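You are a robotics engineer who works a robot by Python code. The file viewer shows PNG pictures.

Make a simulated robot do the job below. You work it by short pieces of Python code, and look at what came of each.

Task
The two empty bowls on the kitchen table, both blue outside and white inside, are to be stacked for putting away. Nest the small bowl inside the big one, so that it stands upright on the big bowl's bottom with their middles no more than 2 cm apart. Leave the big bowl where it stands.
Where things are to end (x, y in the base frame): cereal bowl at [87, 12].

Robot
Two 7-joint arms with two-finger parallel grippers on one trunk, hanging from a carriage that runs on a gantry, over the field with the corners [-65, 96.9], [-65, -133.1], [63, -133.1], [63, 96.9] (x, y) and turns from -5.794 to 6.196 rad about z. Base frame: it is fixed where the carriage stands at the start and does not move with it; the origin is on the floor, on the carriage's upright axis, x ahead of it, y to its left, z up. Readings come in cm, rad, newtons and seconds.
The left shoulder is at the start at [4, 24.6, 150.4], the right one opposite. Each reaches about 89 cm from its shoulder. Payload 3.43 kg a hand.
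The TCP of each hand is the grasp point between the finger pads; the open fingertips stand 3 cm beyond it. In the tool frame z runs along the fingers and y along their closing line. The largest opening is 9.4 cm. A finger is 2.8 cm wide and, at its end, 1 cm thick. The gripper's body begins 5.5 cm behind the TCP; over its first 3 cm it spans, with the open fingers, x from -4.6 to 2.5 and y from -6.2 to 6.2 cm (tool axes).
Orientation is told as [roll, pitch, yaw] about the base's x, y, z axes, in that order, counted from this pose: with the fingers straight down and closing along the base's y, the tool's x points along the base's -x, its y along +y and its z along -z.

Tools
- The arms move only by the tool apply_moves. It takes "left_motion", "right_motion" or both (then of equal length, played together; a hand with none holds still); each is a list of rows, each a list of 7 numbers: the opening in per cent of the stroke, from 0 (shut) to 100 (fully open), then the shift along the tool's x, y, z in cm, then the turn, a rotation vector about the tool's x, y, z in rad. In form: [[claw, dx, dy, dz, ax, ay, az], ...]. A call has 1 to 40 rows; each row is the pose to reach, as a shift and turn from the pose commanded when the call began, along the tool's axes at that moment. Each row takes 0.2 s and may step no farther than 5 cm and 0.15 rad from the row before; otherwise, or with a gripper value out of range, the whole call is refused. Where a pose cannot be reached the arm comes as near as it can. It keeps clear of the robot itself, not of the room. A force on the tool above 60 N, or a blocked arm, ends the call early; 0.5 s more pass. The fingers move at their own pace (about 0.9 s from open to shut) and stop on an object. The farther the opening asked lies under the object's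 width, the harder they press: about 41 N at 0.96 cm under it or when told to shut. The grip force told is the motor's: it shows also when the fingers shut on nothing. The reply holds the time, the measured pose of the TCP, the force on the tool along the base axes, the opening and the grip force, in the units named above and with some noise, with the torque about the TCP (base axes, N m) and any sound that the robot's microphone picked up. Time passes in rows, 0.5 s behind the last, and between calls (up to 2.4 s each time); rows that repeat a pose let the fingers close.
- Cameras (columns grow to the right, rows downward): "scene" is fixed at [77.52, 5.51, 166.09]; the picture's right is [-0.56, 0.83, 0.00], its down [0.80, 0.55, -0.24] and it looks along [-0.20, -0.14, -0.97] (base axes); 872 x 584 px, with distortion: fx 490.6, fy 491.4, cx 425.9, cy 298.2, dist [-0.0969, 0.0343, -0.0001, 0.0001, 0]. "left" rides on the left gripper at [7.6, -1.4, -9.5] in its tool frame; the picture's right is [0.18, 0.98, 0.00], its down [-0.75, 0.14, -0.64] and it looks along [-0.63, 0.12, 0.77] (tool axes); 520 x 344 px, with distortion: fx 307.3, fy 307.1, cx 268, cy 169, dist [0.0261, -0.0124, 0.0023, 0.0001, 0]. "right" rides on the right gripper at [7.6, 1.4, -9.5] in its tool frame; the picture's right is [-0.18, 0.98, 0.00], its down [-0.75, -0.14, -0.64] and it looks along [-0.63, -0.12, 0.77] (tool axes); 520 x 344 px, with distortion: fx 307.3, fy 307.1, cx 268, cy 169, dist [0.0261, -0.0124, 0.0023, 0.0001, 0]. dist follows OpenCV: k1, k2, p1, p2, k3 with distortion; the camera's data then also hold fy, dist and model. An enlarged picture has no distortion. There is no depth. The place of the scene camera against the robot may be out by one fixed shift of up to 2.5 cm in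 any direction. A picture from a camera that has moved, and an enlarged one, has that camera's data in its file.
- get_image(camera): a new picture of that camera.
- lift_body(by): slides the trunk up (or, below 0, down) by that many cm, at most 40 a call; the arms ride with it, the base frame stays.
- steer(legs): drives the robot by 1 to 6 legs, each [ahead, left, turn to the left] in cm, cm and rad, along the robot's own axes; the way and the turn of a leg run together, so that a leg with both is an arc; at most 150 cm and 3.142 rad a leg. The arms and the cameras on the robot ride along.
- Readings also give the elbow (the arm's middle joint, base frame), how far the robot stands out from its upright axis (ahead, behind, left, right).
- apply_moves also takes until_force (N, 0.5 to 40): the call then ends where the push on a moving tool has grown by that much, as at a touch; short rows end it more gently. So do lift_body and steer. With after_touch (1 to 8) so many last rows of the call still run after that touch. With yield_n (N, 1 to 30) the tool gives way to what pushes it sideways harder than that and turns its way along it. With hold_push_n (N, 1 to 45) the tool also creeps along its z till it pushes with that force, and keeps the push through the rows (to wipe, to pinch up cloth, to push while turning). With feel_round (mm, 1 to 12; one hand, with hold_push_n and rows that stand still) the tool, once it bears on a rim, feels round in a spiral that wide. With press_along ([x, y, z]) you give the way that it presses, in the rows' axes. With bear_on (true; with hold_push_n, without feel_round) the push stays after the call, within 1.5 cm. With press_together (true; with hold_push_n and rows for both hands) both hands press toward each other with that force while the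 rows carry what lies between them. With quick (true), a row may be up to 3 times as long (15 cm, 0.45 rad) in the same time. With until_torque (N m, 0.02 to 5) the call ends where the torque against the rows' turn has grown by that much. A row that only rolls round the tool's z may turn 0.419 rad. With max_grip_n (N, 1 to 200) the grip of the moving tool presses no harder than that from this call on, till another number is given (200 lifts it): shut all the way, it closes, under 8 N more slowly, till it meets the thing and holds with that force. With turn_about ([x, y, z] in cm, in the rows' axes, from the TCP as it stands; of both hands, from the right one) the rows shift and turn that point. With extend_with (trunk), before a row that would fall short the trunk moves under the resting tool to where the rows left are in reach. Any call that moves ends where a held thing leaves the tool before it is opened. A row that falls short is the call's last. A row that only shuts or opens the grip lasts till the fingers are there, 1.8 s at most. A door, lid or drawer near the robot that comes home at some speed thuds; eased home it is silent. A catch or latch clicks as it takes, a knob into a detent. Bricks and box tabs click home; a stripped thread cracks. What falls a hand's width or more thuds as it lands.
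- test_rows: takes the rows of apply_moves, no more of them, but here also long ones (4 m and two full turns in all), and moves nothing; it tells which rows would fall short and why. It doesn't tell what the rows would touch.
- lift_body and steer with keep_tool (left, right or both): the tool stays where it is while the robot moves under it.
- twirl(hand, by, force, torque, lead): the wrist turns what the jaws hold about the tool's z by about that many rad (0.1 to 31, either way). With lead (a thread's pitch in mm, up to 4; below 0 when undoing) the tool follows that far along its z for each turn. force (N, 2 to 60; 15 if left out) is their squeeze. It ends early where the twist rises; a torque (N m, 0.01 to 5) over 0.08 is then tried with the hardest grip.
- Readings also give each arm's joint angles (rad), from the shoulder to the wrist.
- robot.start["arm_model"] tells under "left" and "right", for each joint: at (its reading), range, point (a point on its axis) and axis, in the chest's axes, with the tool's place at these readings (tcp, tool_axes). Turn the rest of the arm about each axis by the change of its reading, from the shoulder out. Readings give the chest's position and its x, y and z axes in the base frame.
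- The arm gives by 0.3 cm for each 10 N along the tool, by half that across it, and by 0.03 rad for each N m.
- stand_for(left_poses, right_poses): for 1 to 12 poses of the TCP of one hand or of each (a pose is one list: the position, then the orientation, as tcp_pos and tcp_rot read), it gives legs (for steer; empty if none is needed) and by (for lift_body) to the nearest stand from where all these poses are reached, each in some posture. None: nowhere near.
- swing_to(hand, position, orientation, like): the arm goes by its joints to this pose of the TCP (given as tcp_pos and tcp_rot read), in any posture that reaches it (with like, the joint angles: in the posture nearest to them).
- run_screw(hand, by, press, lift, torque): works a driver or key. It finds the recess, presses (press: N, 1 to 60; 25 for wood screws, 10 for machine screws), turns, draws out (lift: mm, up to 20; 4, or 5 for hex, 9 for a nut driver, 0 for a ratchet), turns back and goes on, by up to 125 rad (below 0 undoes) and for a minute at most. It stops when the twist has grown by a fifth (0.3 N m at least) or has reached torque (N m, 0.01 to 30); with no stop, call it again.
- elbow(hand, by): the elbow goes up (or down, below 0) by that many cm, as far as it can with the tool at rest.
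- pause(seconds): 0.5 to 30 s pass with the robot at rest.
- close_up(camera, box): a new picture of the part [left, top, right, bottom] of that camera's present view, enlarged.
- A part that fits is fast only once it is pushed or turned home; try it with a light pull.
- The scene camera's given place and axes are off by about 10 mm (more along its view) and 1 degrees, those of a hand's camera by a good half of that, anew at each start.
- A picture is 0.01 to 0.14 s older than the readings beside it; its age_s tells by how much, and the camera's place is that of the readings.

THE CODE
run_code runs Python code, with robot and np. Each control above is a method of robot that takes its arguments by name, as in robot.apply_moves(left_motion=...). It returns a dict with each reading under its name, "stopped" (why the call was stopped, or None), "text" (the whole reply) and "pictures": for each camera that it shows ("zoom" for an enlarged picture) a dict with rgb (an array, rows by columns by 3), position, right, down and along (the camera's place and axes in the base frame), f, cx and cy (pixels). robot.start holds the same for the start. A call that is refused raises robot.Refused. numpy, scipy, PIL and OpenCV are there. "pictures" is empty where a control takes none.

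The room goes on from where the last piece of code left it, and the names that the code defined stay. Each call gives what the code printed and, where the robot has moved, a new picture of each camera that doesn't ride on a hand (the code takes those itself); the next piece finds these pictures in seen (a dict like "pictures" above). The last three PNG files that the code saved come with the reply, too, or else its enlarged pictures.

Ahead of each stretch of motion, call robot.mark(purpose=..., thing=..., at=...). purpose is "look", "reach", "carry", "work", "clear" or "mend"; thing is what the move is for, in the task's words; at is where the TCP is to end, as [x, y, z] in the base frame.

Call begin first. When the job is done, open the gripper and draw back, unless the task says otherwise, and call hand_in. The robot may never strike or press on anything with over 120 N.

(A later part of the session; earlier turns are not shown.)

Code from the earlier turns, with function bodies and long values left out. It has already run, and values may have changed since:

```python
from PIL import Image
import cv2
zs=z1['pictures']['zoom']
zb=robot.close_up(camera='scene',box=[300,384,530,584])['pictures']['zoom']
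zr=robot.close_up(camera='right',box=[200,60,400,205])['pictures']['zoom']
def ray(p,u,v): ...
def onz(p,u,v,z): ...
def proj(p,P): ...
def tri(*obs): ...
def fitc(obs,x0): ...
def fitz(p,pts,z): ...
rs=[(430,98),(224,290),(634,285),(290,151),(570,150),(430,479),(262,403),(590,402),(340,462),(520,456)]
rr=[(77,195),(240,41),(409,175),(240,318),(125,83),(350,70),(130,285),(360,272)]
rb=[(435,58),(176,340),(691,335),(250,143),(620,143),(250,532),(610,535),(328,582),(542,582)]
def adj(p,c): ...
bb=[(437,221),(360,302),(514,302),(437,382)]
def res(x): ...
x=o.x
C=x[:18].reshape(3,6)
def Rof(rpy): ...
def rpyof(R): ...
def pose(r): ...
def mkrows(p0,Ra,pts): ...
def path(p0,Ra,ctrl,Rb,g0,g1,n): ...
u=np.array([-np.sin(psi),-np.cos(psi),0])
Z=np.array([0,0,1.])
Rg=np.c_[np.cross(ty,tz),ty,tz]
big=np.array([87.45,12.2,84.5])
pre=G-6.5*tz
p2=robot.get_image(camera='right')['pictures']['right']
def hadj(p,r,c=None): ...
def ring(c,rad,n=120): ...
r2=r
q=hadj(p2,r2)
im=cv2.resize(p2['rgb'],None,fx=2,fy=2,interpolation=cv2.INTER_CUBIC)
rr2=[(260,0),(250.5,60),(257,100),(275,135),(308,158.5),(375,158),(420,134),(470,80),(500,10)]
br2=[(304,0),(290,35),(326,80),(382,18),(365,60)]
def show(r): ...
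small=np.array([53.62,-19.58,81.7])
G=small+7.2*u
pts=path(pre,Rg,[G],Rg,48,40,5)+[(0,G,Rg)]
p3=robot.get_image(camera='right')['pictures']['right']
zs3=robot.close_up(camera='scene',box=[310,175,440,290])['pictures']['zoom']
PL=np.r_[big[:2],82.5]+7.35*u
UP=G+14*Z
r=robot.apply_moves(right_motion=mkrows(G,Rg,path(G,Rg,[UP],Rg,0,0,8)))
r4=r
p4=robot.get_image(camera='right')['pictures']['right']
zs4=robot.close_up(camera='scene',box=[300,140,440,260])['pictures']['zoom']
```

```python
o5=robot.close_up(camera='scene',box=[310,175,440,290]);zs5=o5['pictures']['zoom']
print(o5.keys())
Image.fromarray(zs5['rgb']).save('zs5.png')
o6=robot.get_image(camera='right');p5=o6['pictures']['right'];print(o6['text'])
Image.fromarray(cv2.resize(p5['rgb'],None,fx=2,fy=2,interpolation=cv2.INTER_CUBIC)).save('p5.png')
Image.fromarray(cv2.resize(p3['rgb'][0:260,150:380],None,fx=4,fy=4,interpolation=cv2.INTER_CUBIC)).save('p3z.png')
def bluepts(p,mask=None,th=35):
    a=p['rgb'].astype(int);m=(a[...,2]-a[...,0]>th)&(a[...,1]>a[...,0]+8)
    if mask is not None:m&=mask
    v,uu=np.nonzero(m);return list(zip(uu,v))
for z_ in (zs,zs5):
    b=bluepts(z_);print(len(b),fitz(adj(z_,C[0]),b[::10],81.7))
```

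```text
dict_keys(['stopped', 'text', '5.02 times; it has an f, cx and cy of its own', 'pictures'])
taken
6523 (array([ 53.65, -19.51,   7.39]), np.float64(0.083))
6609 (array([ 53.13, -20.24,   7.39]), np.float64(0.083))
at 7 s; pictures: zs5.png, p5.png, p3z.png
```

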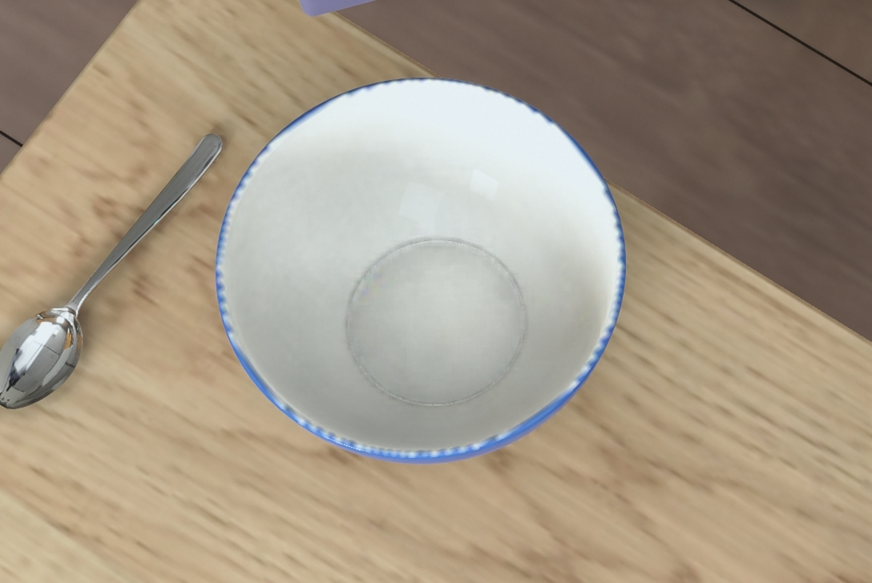

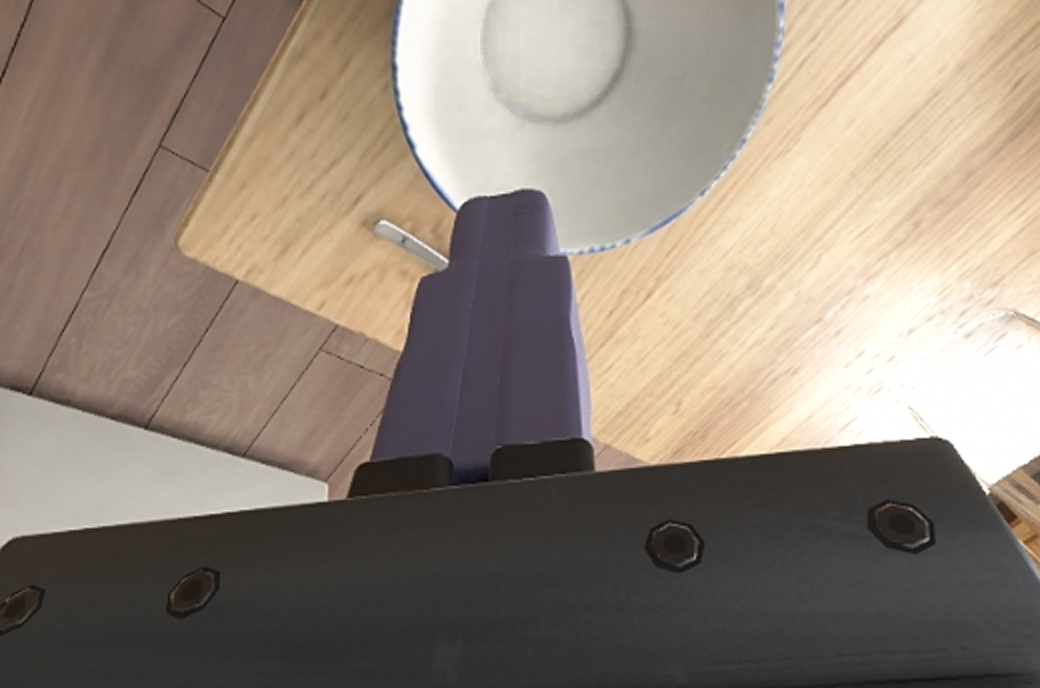

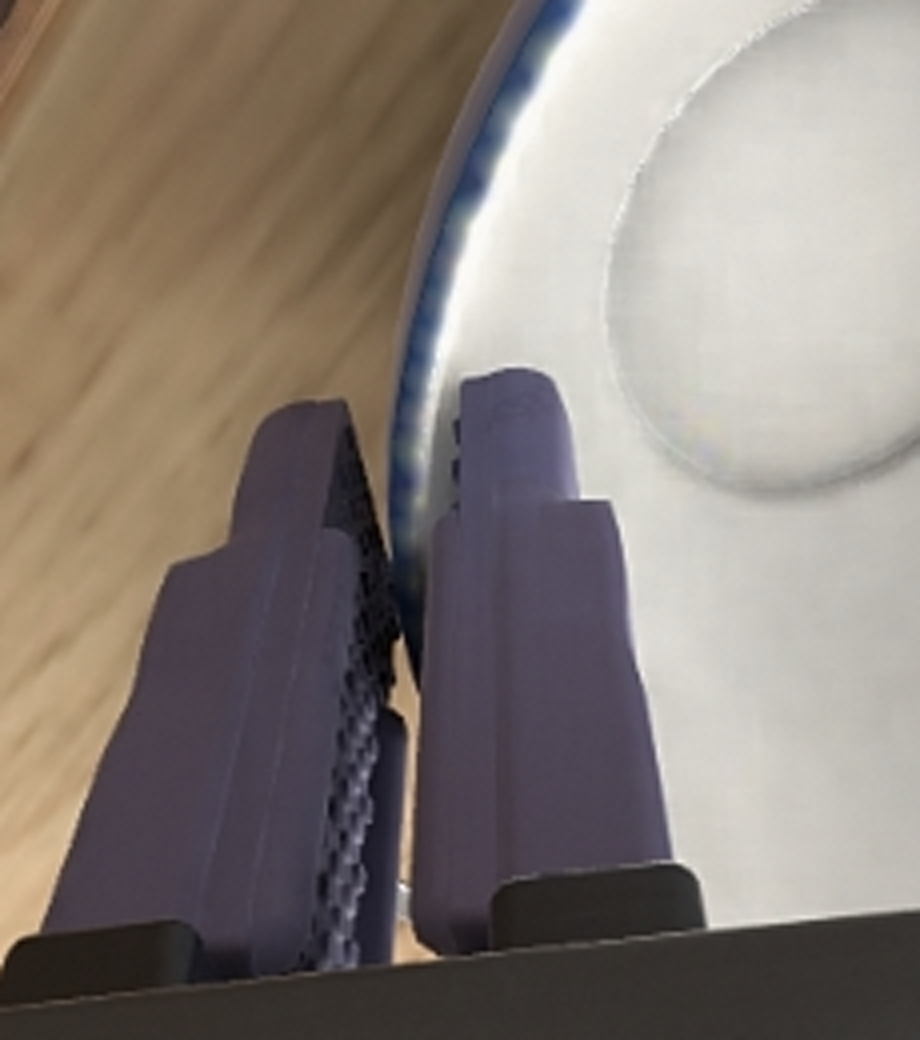

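```python
small=np.array([53.12,-20.28,81.7])
tilt=np.radians(16)
tz=-np.cos(tilt)*Z-np.sin(tilt)*u;ty=-np.cos(tilt)*u+np.sin(tilt)*Z
Rg=np.c_[np.cross(ty,tz),ty,tz]
G=small+7.33*u+0.5*tz
p0,Ra=pose(r4)
pts=path(p0,Ra,[G-9*tz,G-5*tz,G],Rg,42,42,10)+[(0,G,Rg)]
print(np.array([p for g,p,R in pts]).round(2))
rows=mkrows(p0,Ra,pts)
tr=robot.test_rows(right_motion=rows)['text'];print(tr)
if tr.startswith('every'):
    robot.mark(purpose='mend',thing='small bowl',at=[float(v) for v in G])
    r=robot.apply_moves(right_motion=rows);show(r);r6=r
    p6=robot.get_image(camera='right')['pictures']['right']
    Image.fromarray(cv2.resize(p6['rgb'],None,fx=2,fy=2,interpolation=cv2.INTER_CUBIC)).save('p6.png')
    zs6=robot.close_up(camera='scene',box=[310,175,440,290])['pictures']['zoom']
    Image.fromarray(zs6['rgb']).save('zs6.png')
```

```text
[[ 48.88 -25.34  94.76]
 [ 48.47 -25.82  93.58]
 [ 48.03 -26.34  91.93]
 [ 47.73 -26.71  90.02]
 [ 47.64 -26.82  88.01]
 [ 47.74 -26.69  86.04]
 [ 47.97 -26.41  84.22]
 [ 48.23 -26.11  82.69]
 [ 48.42 -25.88  81.62]
 [ 48.5  -25.79  81.22]
 [ 48.5  -25.79  81.22]]
every row is in reach
t: 10.2
right_tcp_pos: [48.49, -25.69, 81.28]
right_tcp_rot: [0.292, -0.003, -0.692]
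right_contact_force: [-0.8, 1.4, 2.9]
right_ft_torque: [0.36, -0.26, 0.05]
right_grip_width: 1.23
right_gripper_force: 40.9
right_joint angles: [0.253, -0.117, 0.457, 0.904, -0.126, -1.004, 0.368]
right_elbow: [15.05, -22.19, 118.34]
right joints allow a turn about the tool's z of: [0.698, -6.109]
trunk travel left (down, up): [-73.7, 4.4]
robot x, y, heading: [0.08, 0.08, -0.001]
chest position: [0.02, -0.03, 150.43]
at 10 s; pictures: scene, p6.png, zs6.png
```

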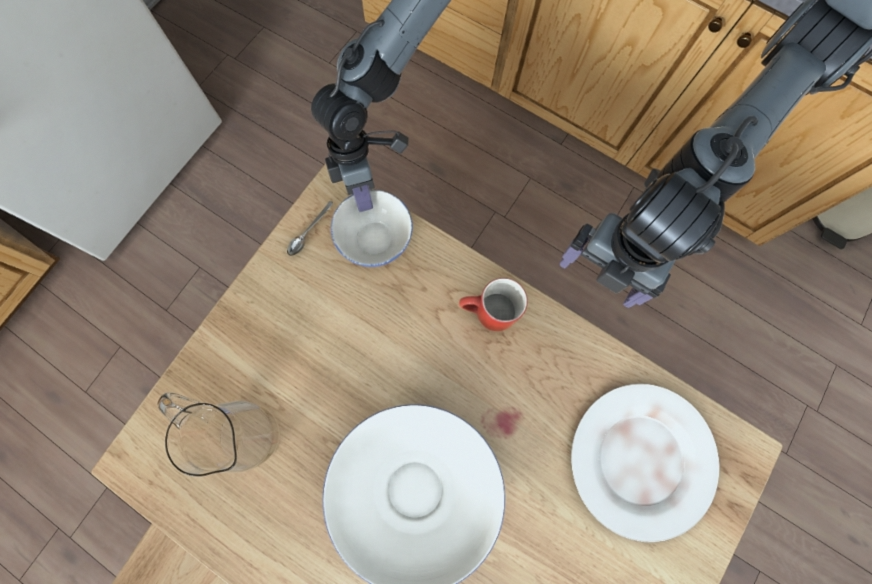

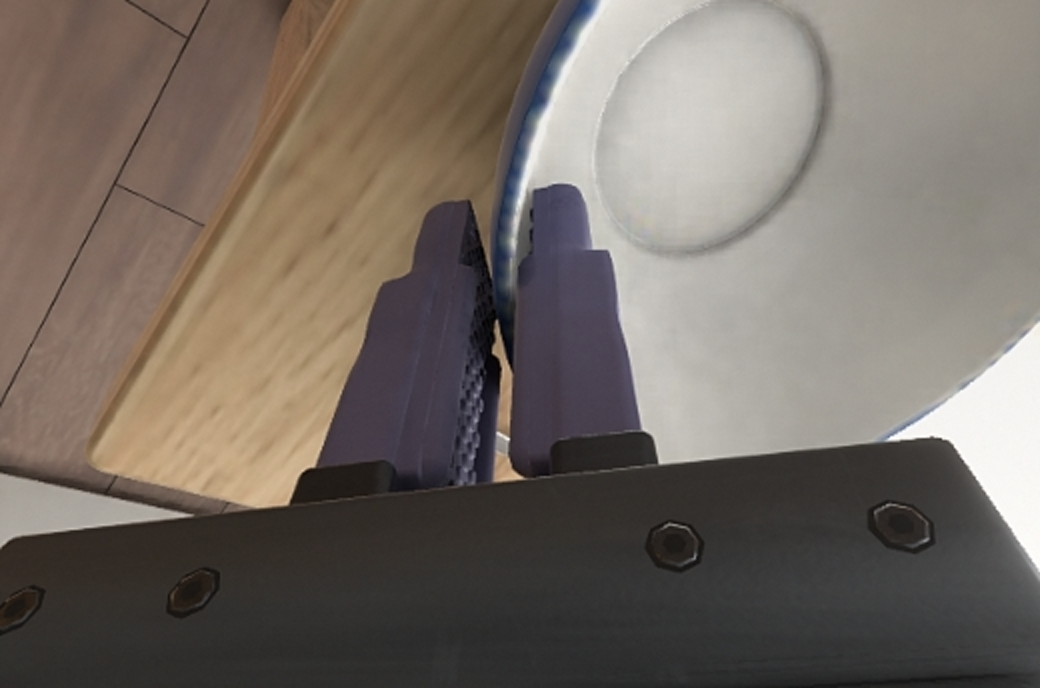

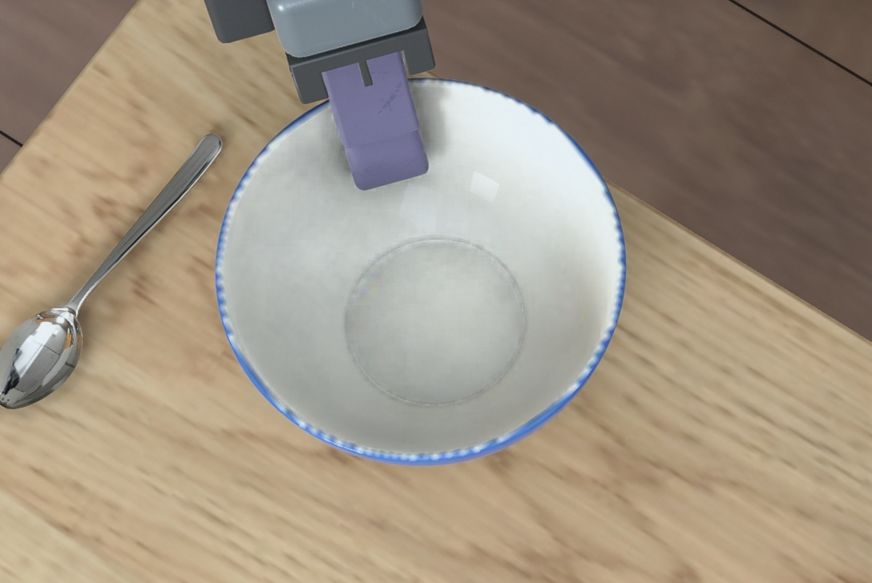

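```python
robot.mark(purpose='carry',thing='small bowl',at=[float(v) for v in PL])
U1=G+2.5*Z
r=robot.apply_moves(right_motion=mkrows(G,Rg,path(G,Rg,[U1],Rg,0,0,6)));show(r);r7=r
p7=robot.get_image(camera='right')['pictures']['right']
Image.fromarray(cv2.resize(p7['rgb'],None,fx=2,fy=2,interpolation=cv2.INTER_CUBIC)).save('p7.png')
zs7=robot.close_up(camera='scene',box=[310,175,440,290])['pictures']['zoom']
Image.fromarray(zs7['rgb']).save('zs7.png')
```

```text
t: 11.8
right_tcp_pos: [48.37, -25.78, 83.62]
right_tcp_rot: [0.273, 0.001, -0.694]
right_contact_force: [0.2, 0.0, -2.9]
right_ft_torque: [-0.2, 0.16, 0.01]
right_grip_width: 1.23
right_gripper_force: 41.2
right_joint angles: [0.211, -0.141, 0.431, 1.042, -0.106, -1.096, 0.382]
right_elbow: [13.98, -21.42, 117.74]
right joints allow a turn about the tool's z of: [0.349, -6.109]
trunk travel left (down, up): [-73.7, 4.4]
robot x, y, heading: [0.08, 0.08, -0.001]
chest position: [-0.0, -0.04, 150.42]
at 12 s; pictures: scene, p7.png, zs7.png
```

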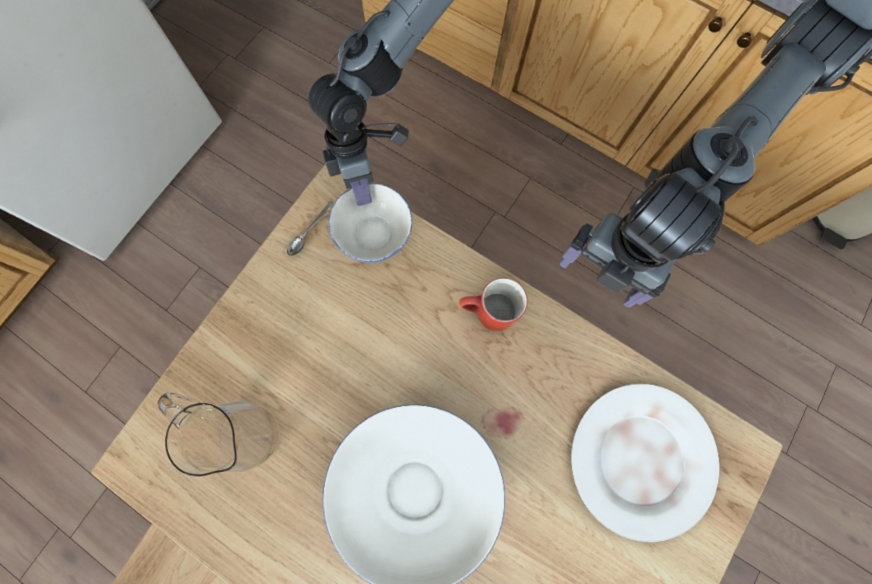

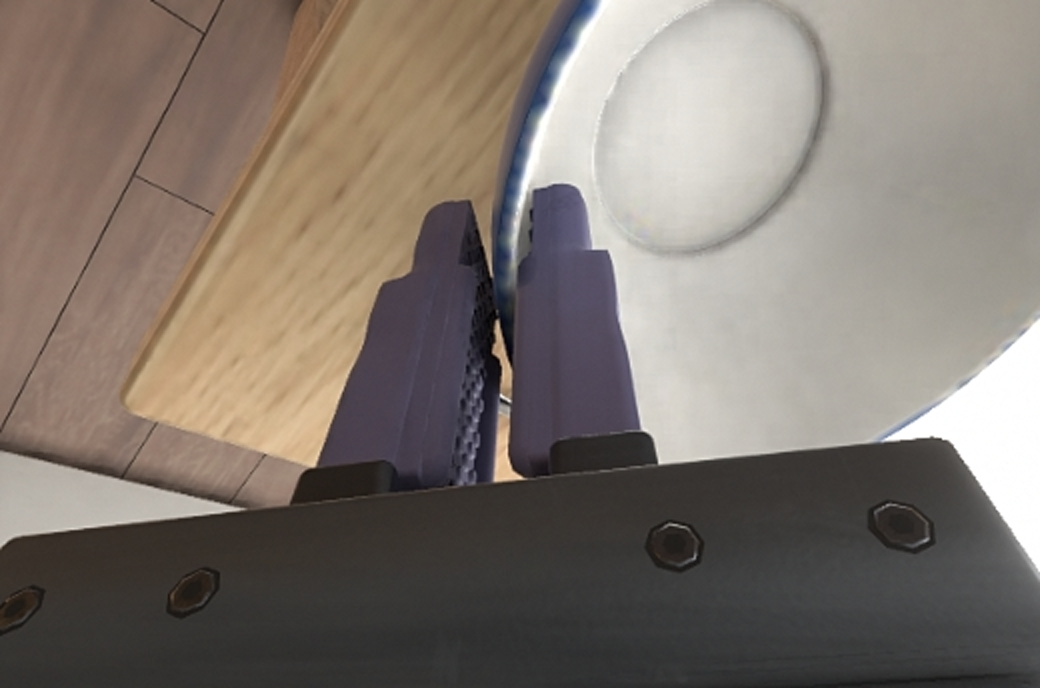

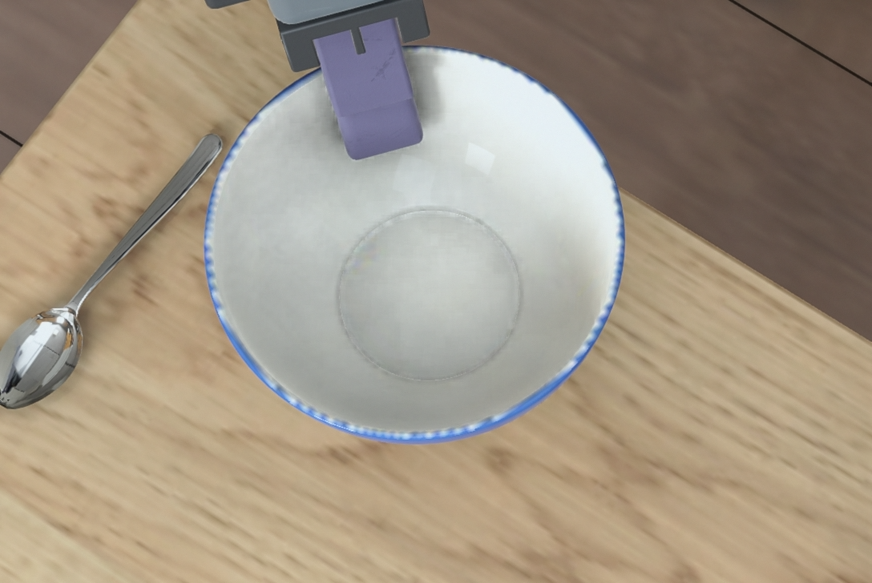

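```python
tilt=np.radians(17.2)
tz=-np.cos(tilt)*Z-np.sin(tilt)*u;ty=-np.cos(tilt)*u+np.sin(tilt)*Z
Rc=np.c_[np.cross(ty,tz),ty,tz]
UP=G+13*Z
r=robot.apply_moves(right_motion=mkrows(U1,Rg,path(U1,Rg,[UP],Rc,0,0,11)));show(r);r8=r
p8=robot.get_image(camera='right')['pictures']['right']
Image.fromarray(cv2.resize(p8['rgb'],None,fx=2,fy=2,interpolation=cv2.INTER_CUBIC)).save('p8.png')
```

```text
t: 14.4
right_tcp_pos: [48.42, -25.8, 94.22]
right_tcp_rot: [0.298, -0.005, -0.695]
right_contact_force: [-0.8, -0.2, -2.2]
right_ft_torque: [-0.12, 0.15, -0.01]
right_grip_width: 1.23
right_gripper_force: 40.7
right_joint angles: [0.124, -0.209, 0.431, 1.464, -0.271, -1.398, 0.536]
right_elbow: [10.87, -19.19, 117.77]
right joints allow a turn about the tool's z of: [0.0, -6.109]
trunk travel left (down, up): [-73.7, 4.4]
robot x, y, heading: [0.08, 0.08, -0.001]
chest position: [-0.0, -0.03, 150.43]
at 14 s; pictures: scene, p8.png
```

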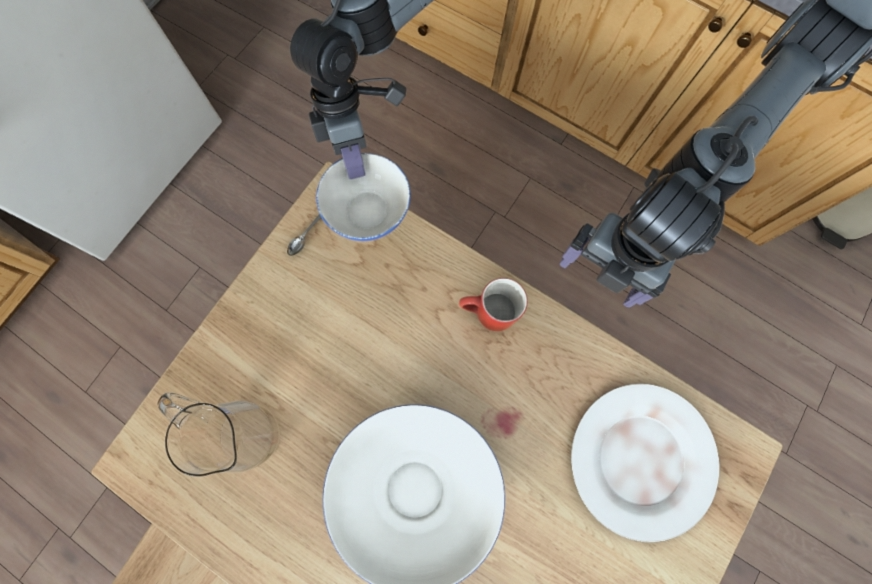

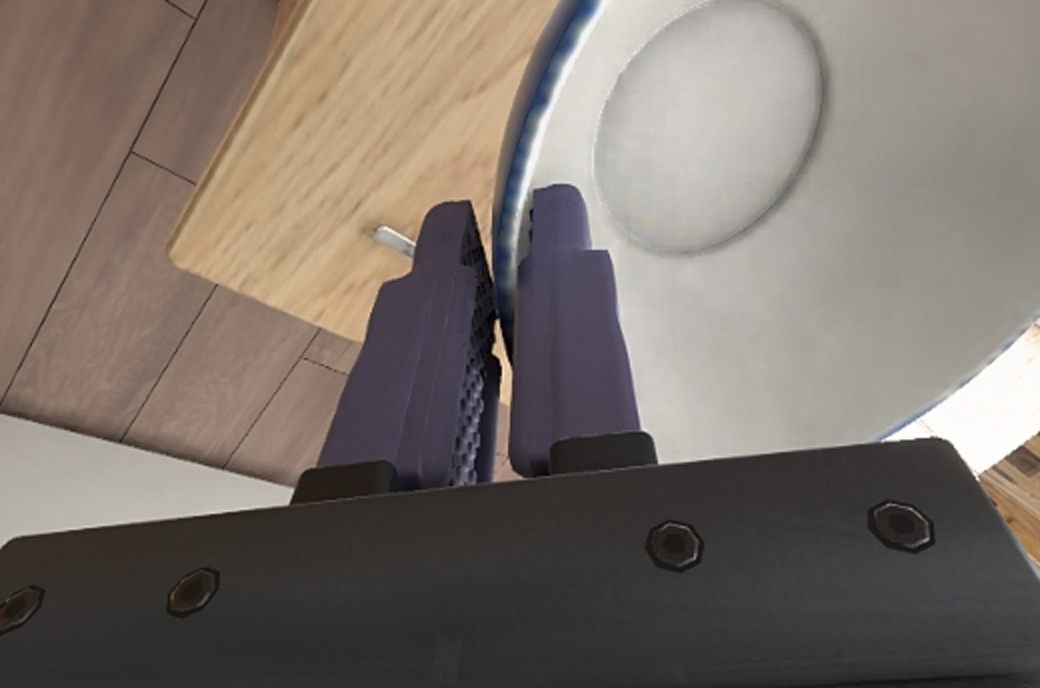

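```python
r=robot.steer(legs=[[34.3,32.5,0]]);show(r);r9=r
p9=robot.get_image(camera='right')['pictures']['right']
Image.fromarray(cv2.resize(p9['rgb'],None,fx=2,fy=2,interpolation=cv2.INTER_CUBIC)).save('p9.png')
zb9=robot.close_up(camera='scene',box=[300,384,530,584])['pictures']['zoom']
Image.fromarray(zb9['rgb']).save('zb9.png')
```

```text
t: 18.2
right_tcp_pos: [82.62, 6.82, 94.04]
right_tcp_rot: [0.298, -0.005, -0.698]
right_contact_force: [0.3, 0.1, -3.5]
right_ft_torque: [-0.16, 0.16, -0.03]
right_grip_width: 1.23
right_gripper_force: 41.1
right_joint angles: [0.122, -0.169, 0.429, 1.45, -0.466, -1.386, 0.731]
right_elbow: [45.15, 12.33, 117.1]
trunk travel left (down, up): [-73.7, 4.4]
robot x, y, heading: [34.34, 32.98, -0.004]
chest position: [34.27, 32.63, 150.4]
at 18 s; pictures: scene, p9.png, zb9.png
```

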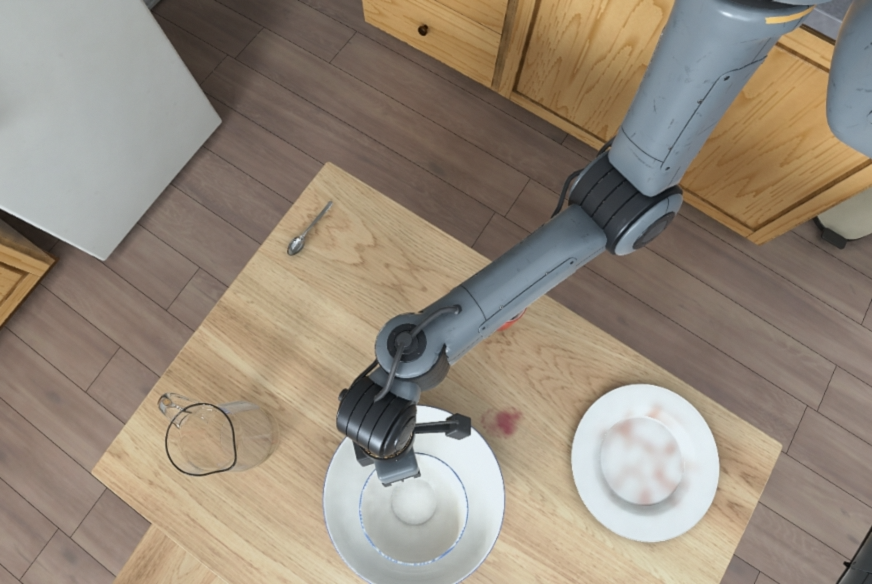

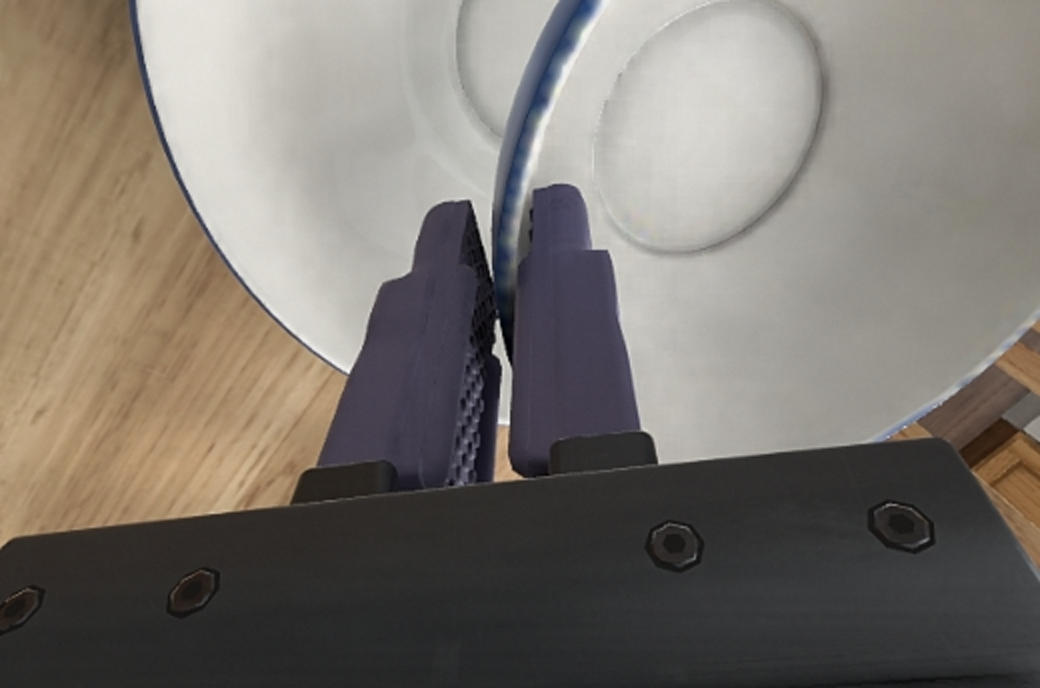

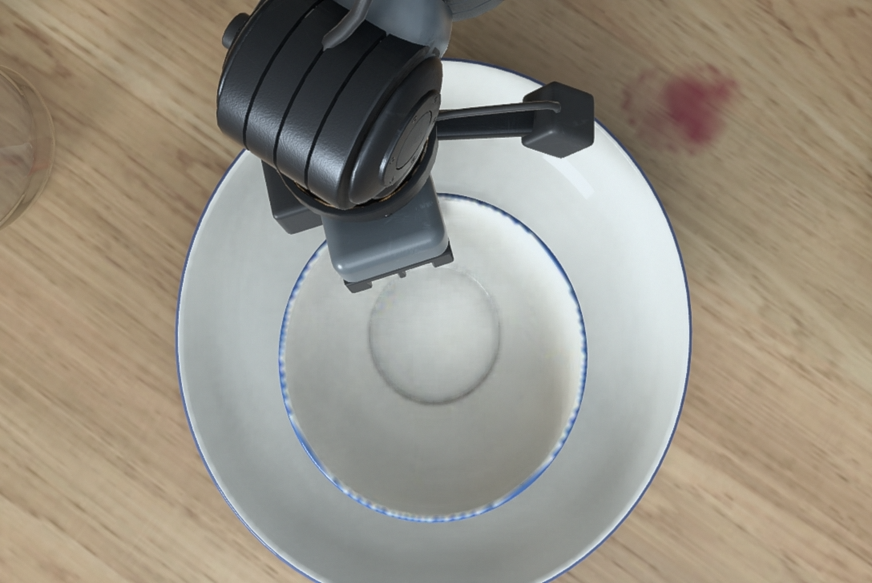

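```python
yy,xx=np.mgrid[:583,:872]
b=bluepts(zb9,np.abs(np.hypot(xx-433,yy-357)-158)<14,45)
print('small',fitz(adj(zb9,C[0]),b[::4],94.5),fitz(adj(zb9,C[0]),[(369,335),(500,335),(435,403),(470,277)],89.0))
q=hadj(p9,r9)
rb9=[(65,0),(76,60),(100,112),(135,158),(172,187),(251,212)]
print('big hand',fitz(q,rb9,84.5),'joint',fitc([(q,rb9),(adj(zb,C[0]),rb)],[87,12,84,14]))
bb9=[(231,0),(228,25),(235,53),(249,68)]
print('big bottom',fitc([(q,bb9),(adj(zb,C[0]),bb)],[87,12,76,4.7]))
p0,Ra=pose(r9)
off=np.array(r6['right_tcp_pos'])-np.array([53.15,-20.22,81.7]);print(off)
T=np.r_[87.45+off[0],12.2+off[1],82.0];print(T,p0)
print(robot.test_rows(right_motion=mkrows(p0,Ra,path(p0,Ra,[T-1*Z],Ra,0,0,10)))['text'])
```

```text
small (array([87.42, 12.31,  7.41]), np.float64(0.058)) (array([87.4 , 12.27,  3.41]), np.float64(0.038))
big hand (array([87.24, 12.05, 14.09]), np.float64(0.019)) joint (array([87.51, 12.2 , 84.27, 14.41]), np.float64(0.068))
big bottom (array([87.55, 12.23, 75.74,  4.74]), np.float64(0.039))
[-4.66 -5.47 -0.42]
[82.79  6.73 82.  ] [82.62  6.82 94.04]
every row is in reach
at 18 s; pictures: scene
```

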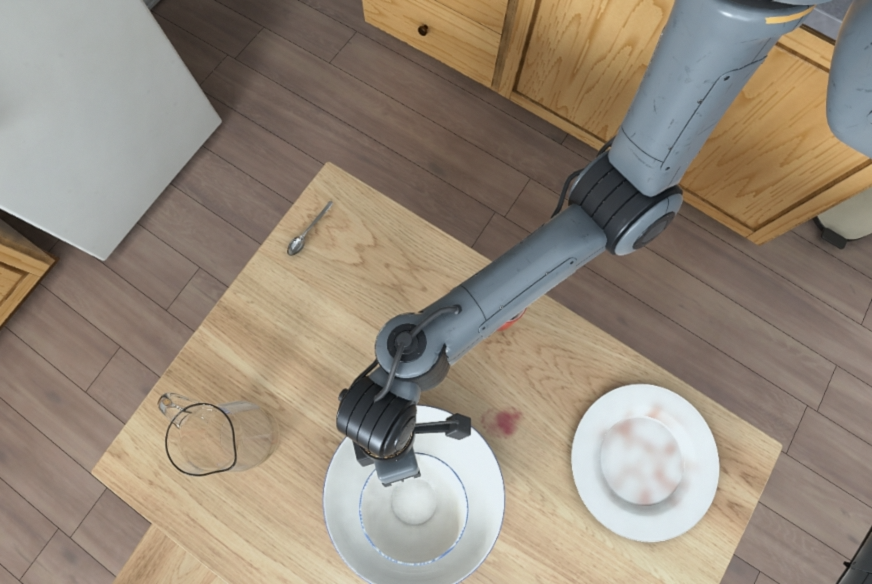

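```python
T=np.array([82.68,6.72,82.0])
robot.mark(purpose='carry',thing='small bowl',at=[float(v) for v in T])
A=T+1.4*Z
r=robot.apply_moves(right_motion=mkrows(p0,Ra,path(p0,Ra,[A],Ra,0,0,9)));show(r)
if r['stopped'] is None and r['right_contact_force'][2]<-1:
    r=robot.apply_moves(right_motion=mkrows(A,Ra,[(0,A-0.2*i*Z,Ra) for i in range(1,12)]),until_force=3.0);show(r)
r10=r
p10=robot.get_image(camera='right')['pictures']['right']
Image.fromarray(cv2.resize(p10['rgb'],None,fx=2,fy=2,interpolation=cv2.INTER_CUBIC)).save('p10.png')
zb10=robot.close_up(camera='scene',box=[300,384,530,584])['pictures']['zoom']
Image.fromarray(zb10['rgb']).save('zb10.png')
```

```text
t: 20.2
right_tcp_pos: [82.72, 6.69, 83.52]
right_tcp_rot: [0.298, -0.005, -0.698]
right_contact_force: [-0.8, -0.3, -2.7]
right_ft_torque: [-0.2, 0.15, -0.03]
right_grip_width: 1.23
right_gripper_force: 41.2
right_joint angles: [0.187, -0.051, 0.346, 1.023, -0.34, -1.047, 0.661]
right_elbow: [47.63, 8.76, 117.92]
right joints allow a turn about the tool's z of: [0.873, -6.109]
trunk travel left (down, up): [-73.7, 4.4]
robot x, y, heading: [34.36, 33.01, -0.004]
chest position: [34.29, 32.65, 150.4]
t: 22.8
right_tcp_pos: [82.57, 6.58, 81.99]
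right_tcp_rot: [0.302, -0.004, -0.698]
right_contact_force: [-0.3, -0.2, -1.8]
right_ft_torque: [-0.09, 0.1, -0.01]
right_grip_width: 1.24
right_gripper_force: 40.9
right_joint angles: [0.213, -0.037, 0.34, 0.937, -0.325, -0.988, 0.644]
right_elbow: [48.45, 8.18, 117.83]
right joints allow a turn about the tool's z of: [1.047, -6.109]
trunk travel left (down, up): [-73.7, 4.4]
robot x, y, heading: [34.37, 33.01, -0.004]
chest position: [34.3, 32.65, 150.4]
stopped in row 10 (right hand): the force on the tool changed by as much as was asked; the commanded pose now lies on the row's line, as far along as the tool got
at 23 s; pictures: scene, p10.png, zb10.png
```

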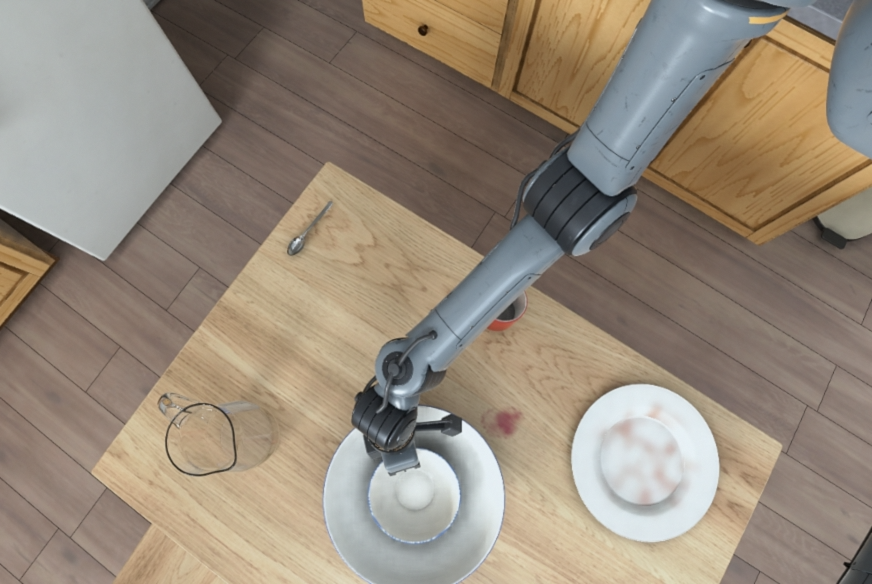

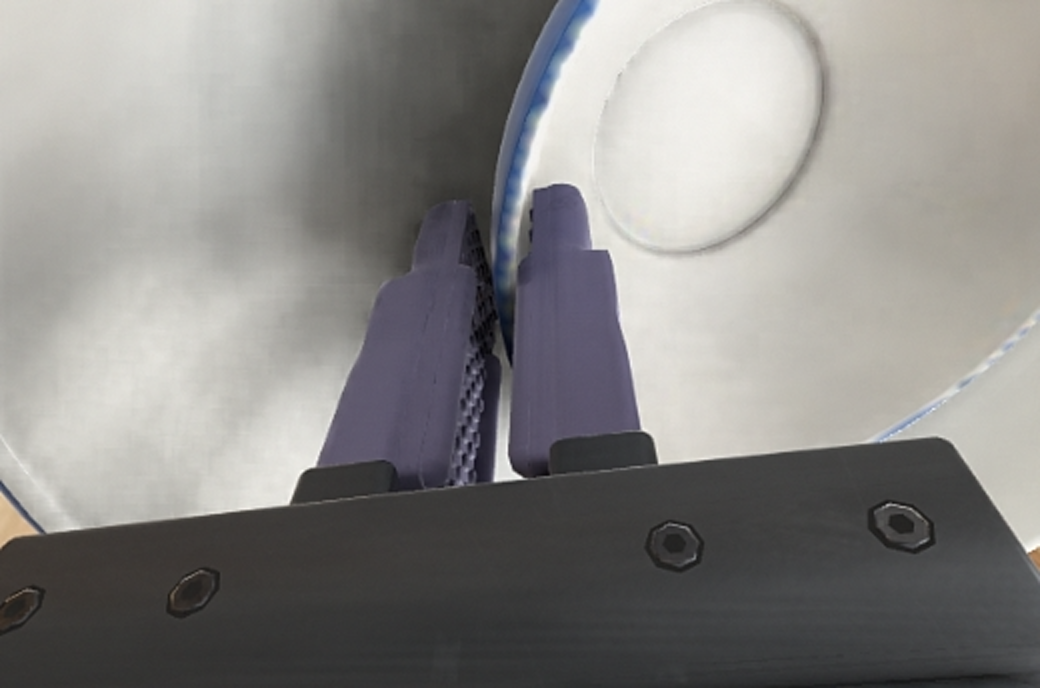

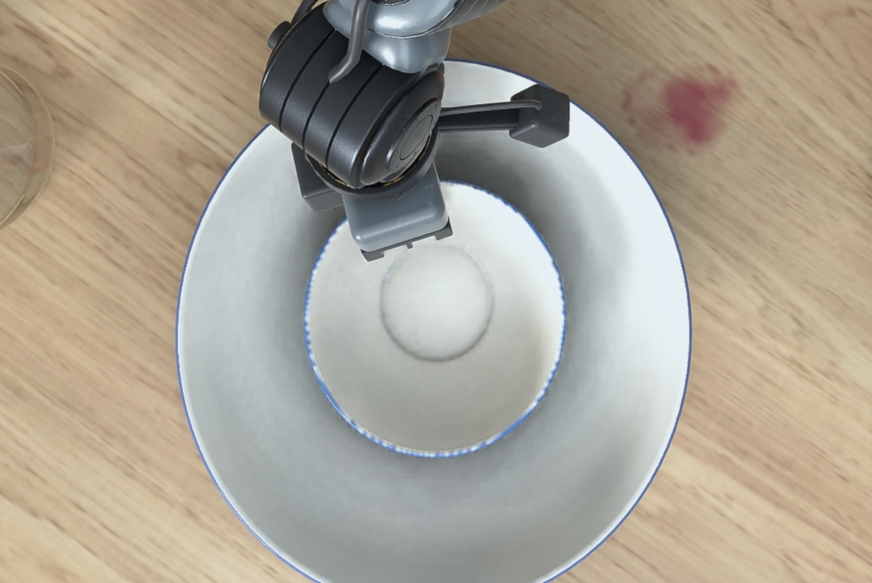

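```python
p0,Ra=pose(r10);tz=Ra[:,2]
E=p0+np.array([-5,-6,17.])
pts=[(36,p0,Ra)]+path(p0,Ra,[p0-9*tz,E],Ra,36,36,9)
pts[-3:]=[(g,p,R) for g,(_,p,R) in zip((60,85,100),pts[-3:])]
rows=mkrows(p0,Ra,pts)
rows[0]=[36,0,0,0,0,0,0]
tr=robot.test_rows(right_motion=rows)['text'];print(tr)
if tr.startswith('every'):
    robot.mark(purpose='clear',thing='small bowl',at=[float(v) for v in E])
    r=robot.apply_moves(right_motion=rows);show(r);r11=r
    p11=robot.get_image(camera='right')['pictures']['right']
    Image.fromarray(cv2.resize(p11['rgb'],None,fx=2,fy=2,interpolation=cv2.INTER_CUBIC)).save('p11.png')
    zb11=robot.close_up(camera='scene',box=[300,384,530,584])['pictures']['zoom']
    Image.fromarray(zb11['rgb']).save('zb11.png')
    qq=adj(zb11,C[0])
    print('small',fitz(qq,bluepts(zb11,np.abs(np.hypot(xx-435,yy-320)-133)<14,45)[::3],82.4))
    m=(np.abs(np.hypot((xx-433)/257,(yy-335)/277)-1)<0.025)&(yy>150)
    for z_ in (zb,zb11):print('big',fitz(adj(z_,C[0]),bluepts(z_,m,25)[::3],84.4))
```

```text
every row is in reach
t: 28.3
right_tcp_pos: [77.83, 0.75, 99.08]
right_tcp_rot: [0.296, -0.006, -0.696]
right_contact_force: [0.3, 0.1, 0.1]
right_ft_torque: [-0.01, -0.03, 0.0]
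right_grip_width: 9.42
right_gripper_force: 0.1
right_joint angles: [0.175, 0.773, -0.365, 1.607, -1.203, -0.586, 2.306]
right_elbow: [45.38, -14.69, 126.23]
right joints allow a turn about the tool's z of: [0.873, -5.585]
trunk travel left (down, up): [-73.7, 4.4]
robot x, y, heading: [34.36, 33.01, -0.004]
chest position: [34.3, 32.65, 150.38]
small (array([87.46, 12.13,  7.4 ]), np.float64(0.06))
big (array([87.59, 12.21, 14.34]), np.float64(0.034))
big (array([87.58, 12.21, 14.33]), np.float64(0.039))
at 28 s; pictures: scene, p11.png, zb11.png
```

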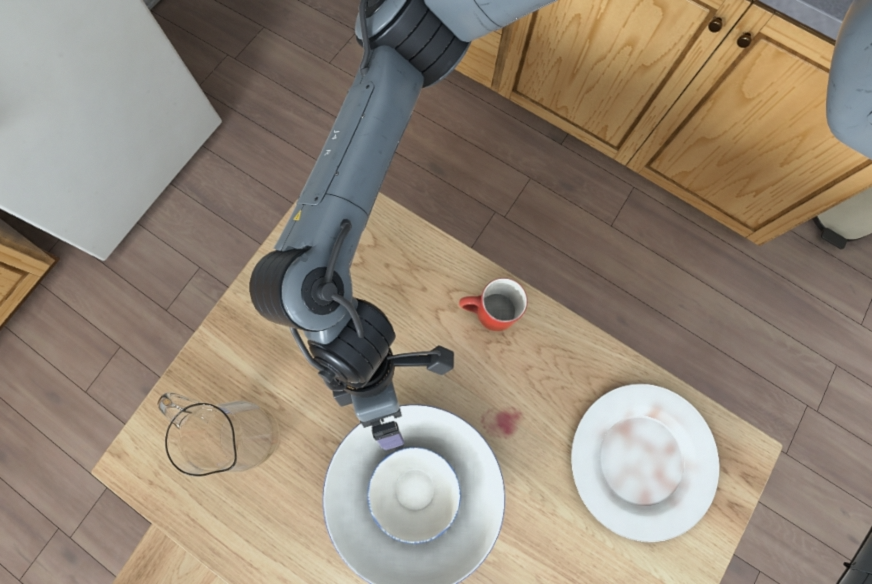

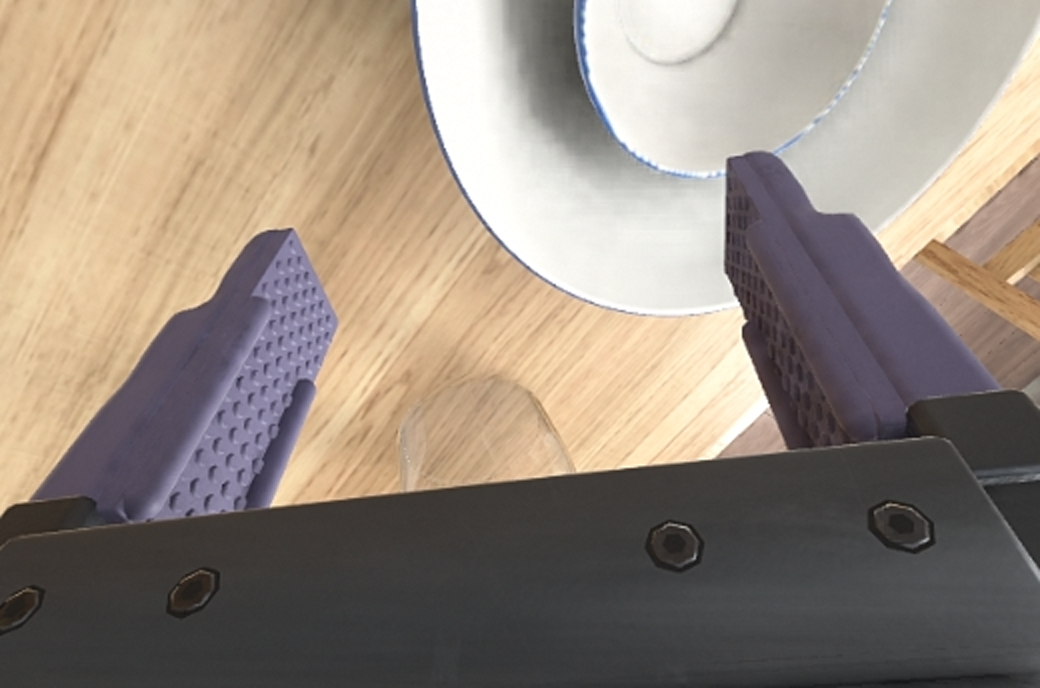

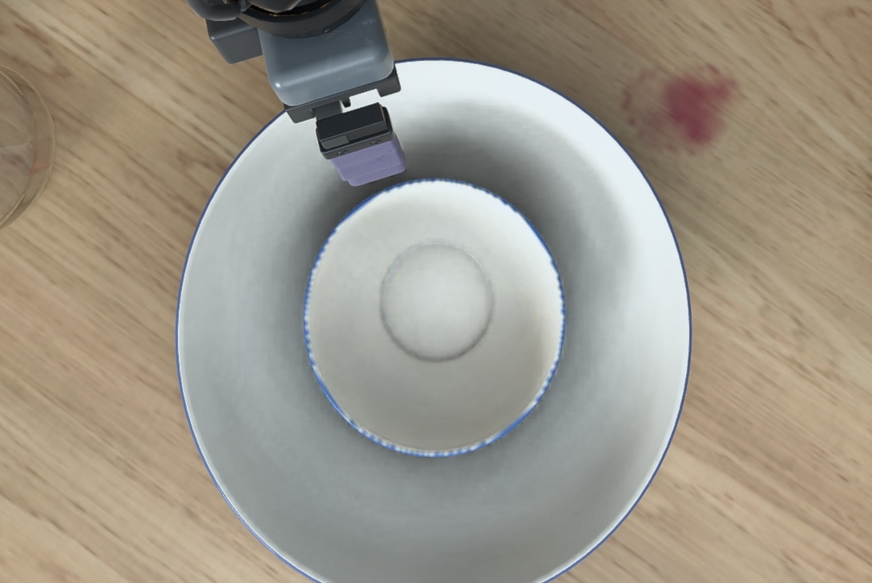

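Request:
hand_in()

```text
Handed in.
```

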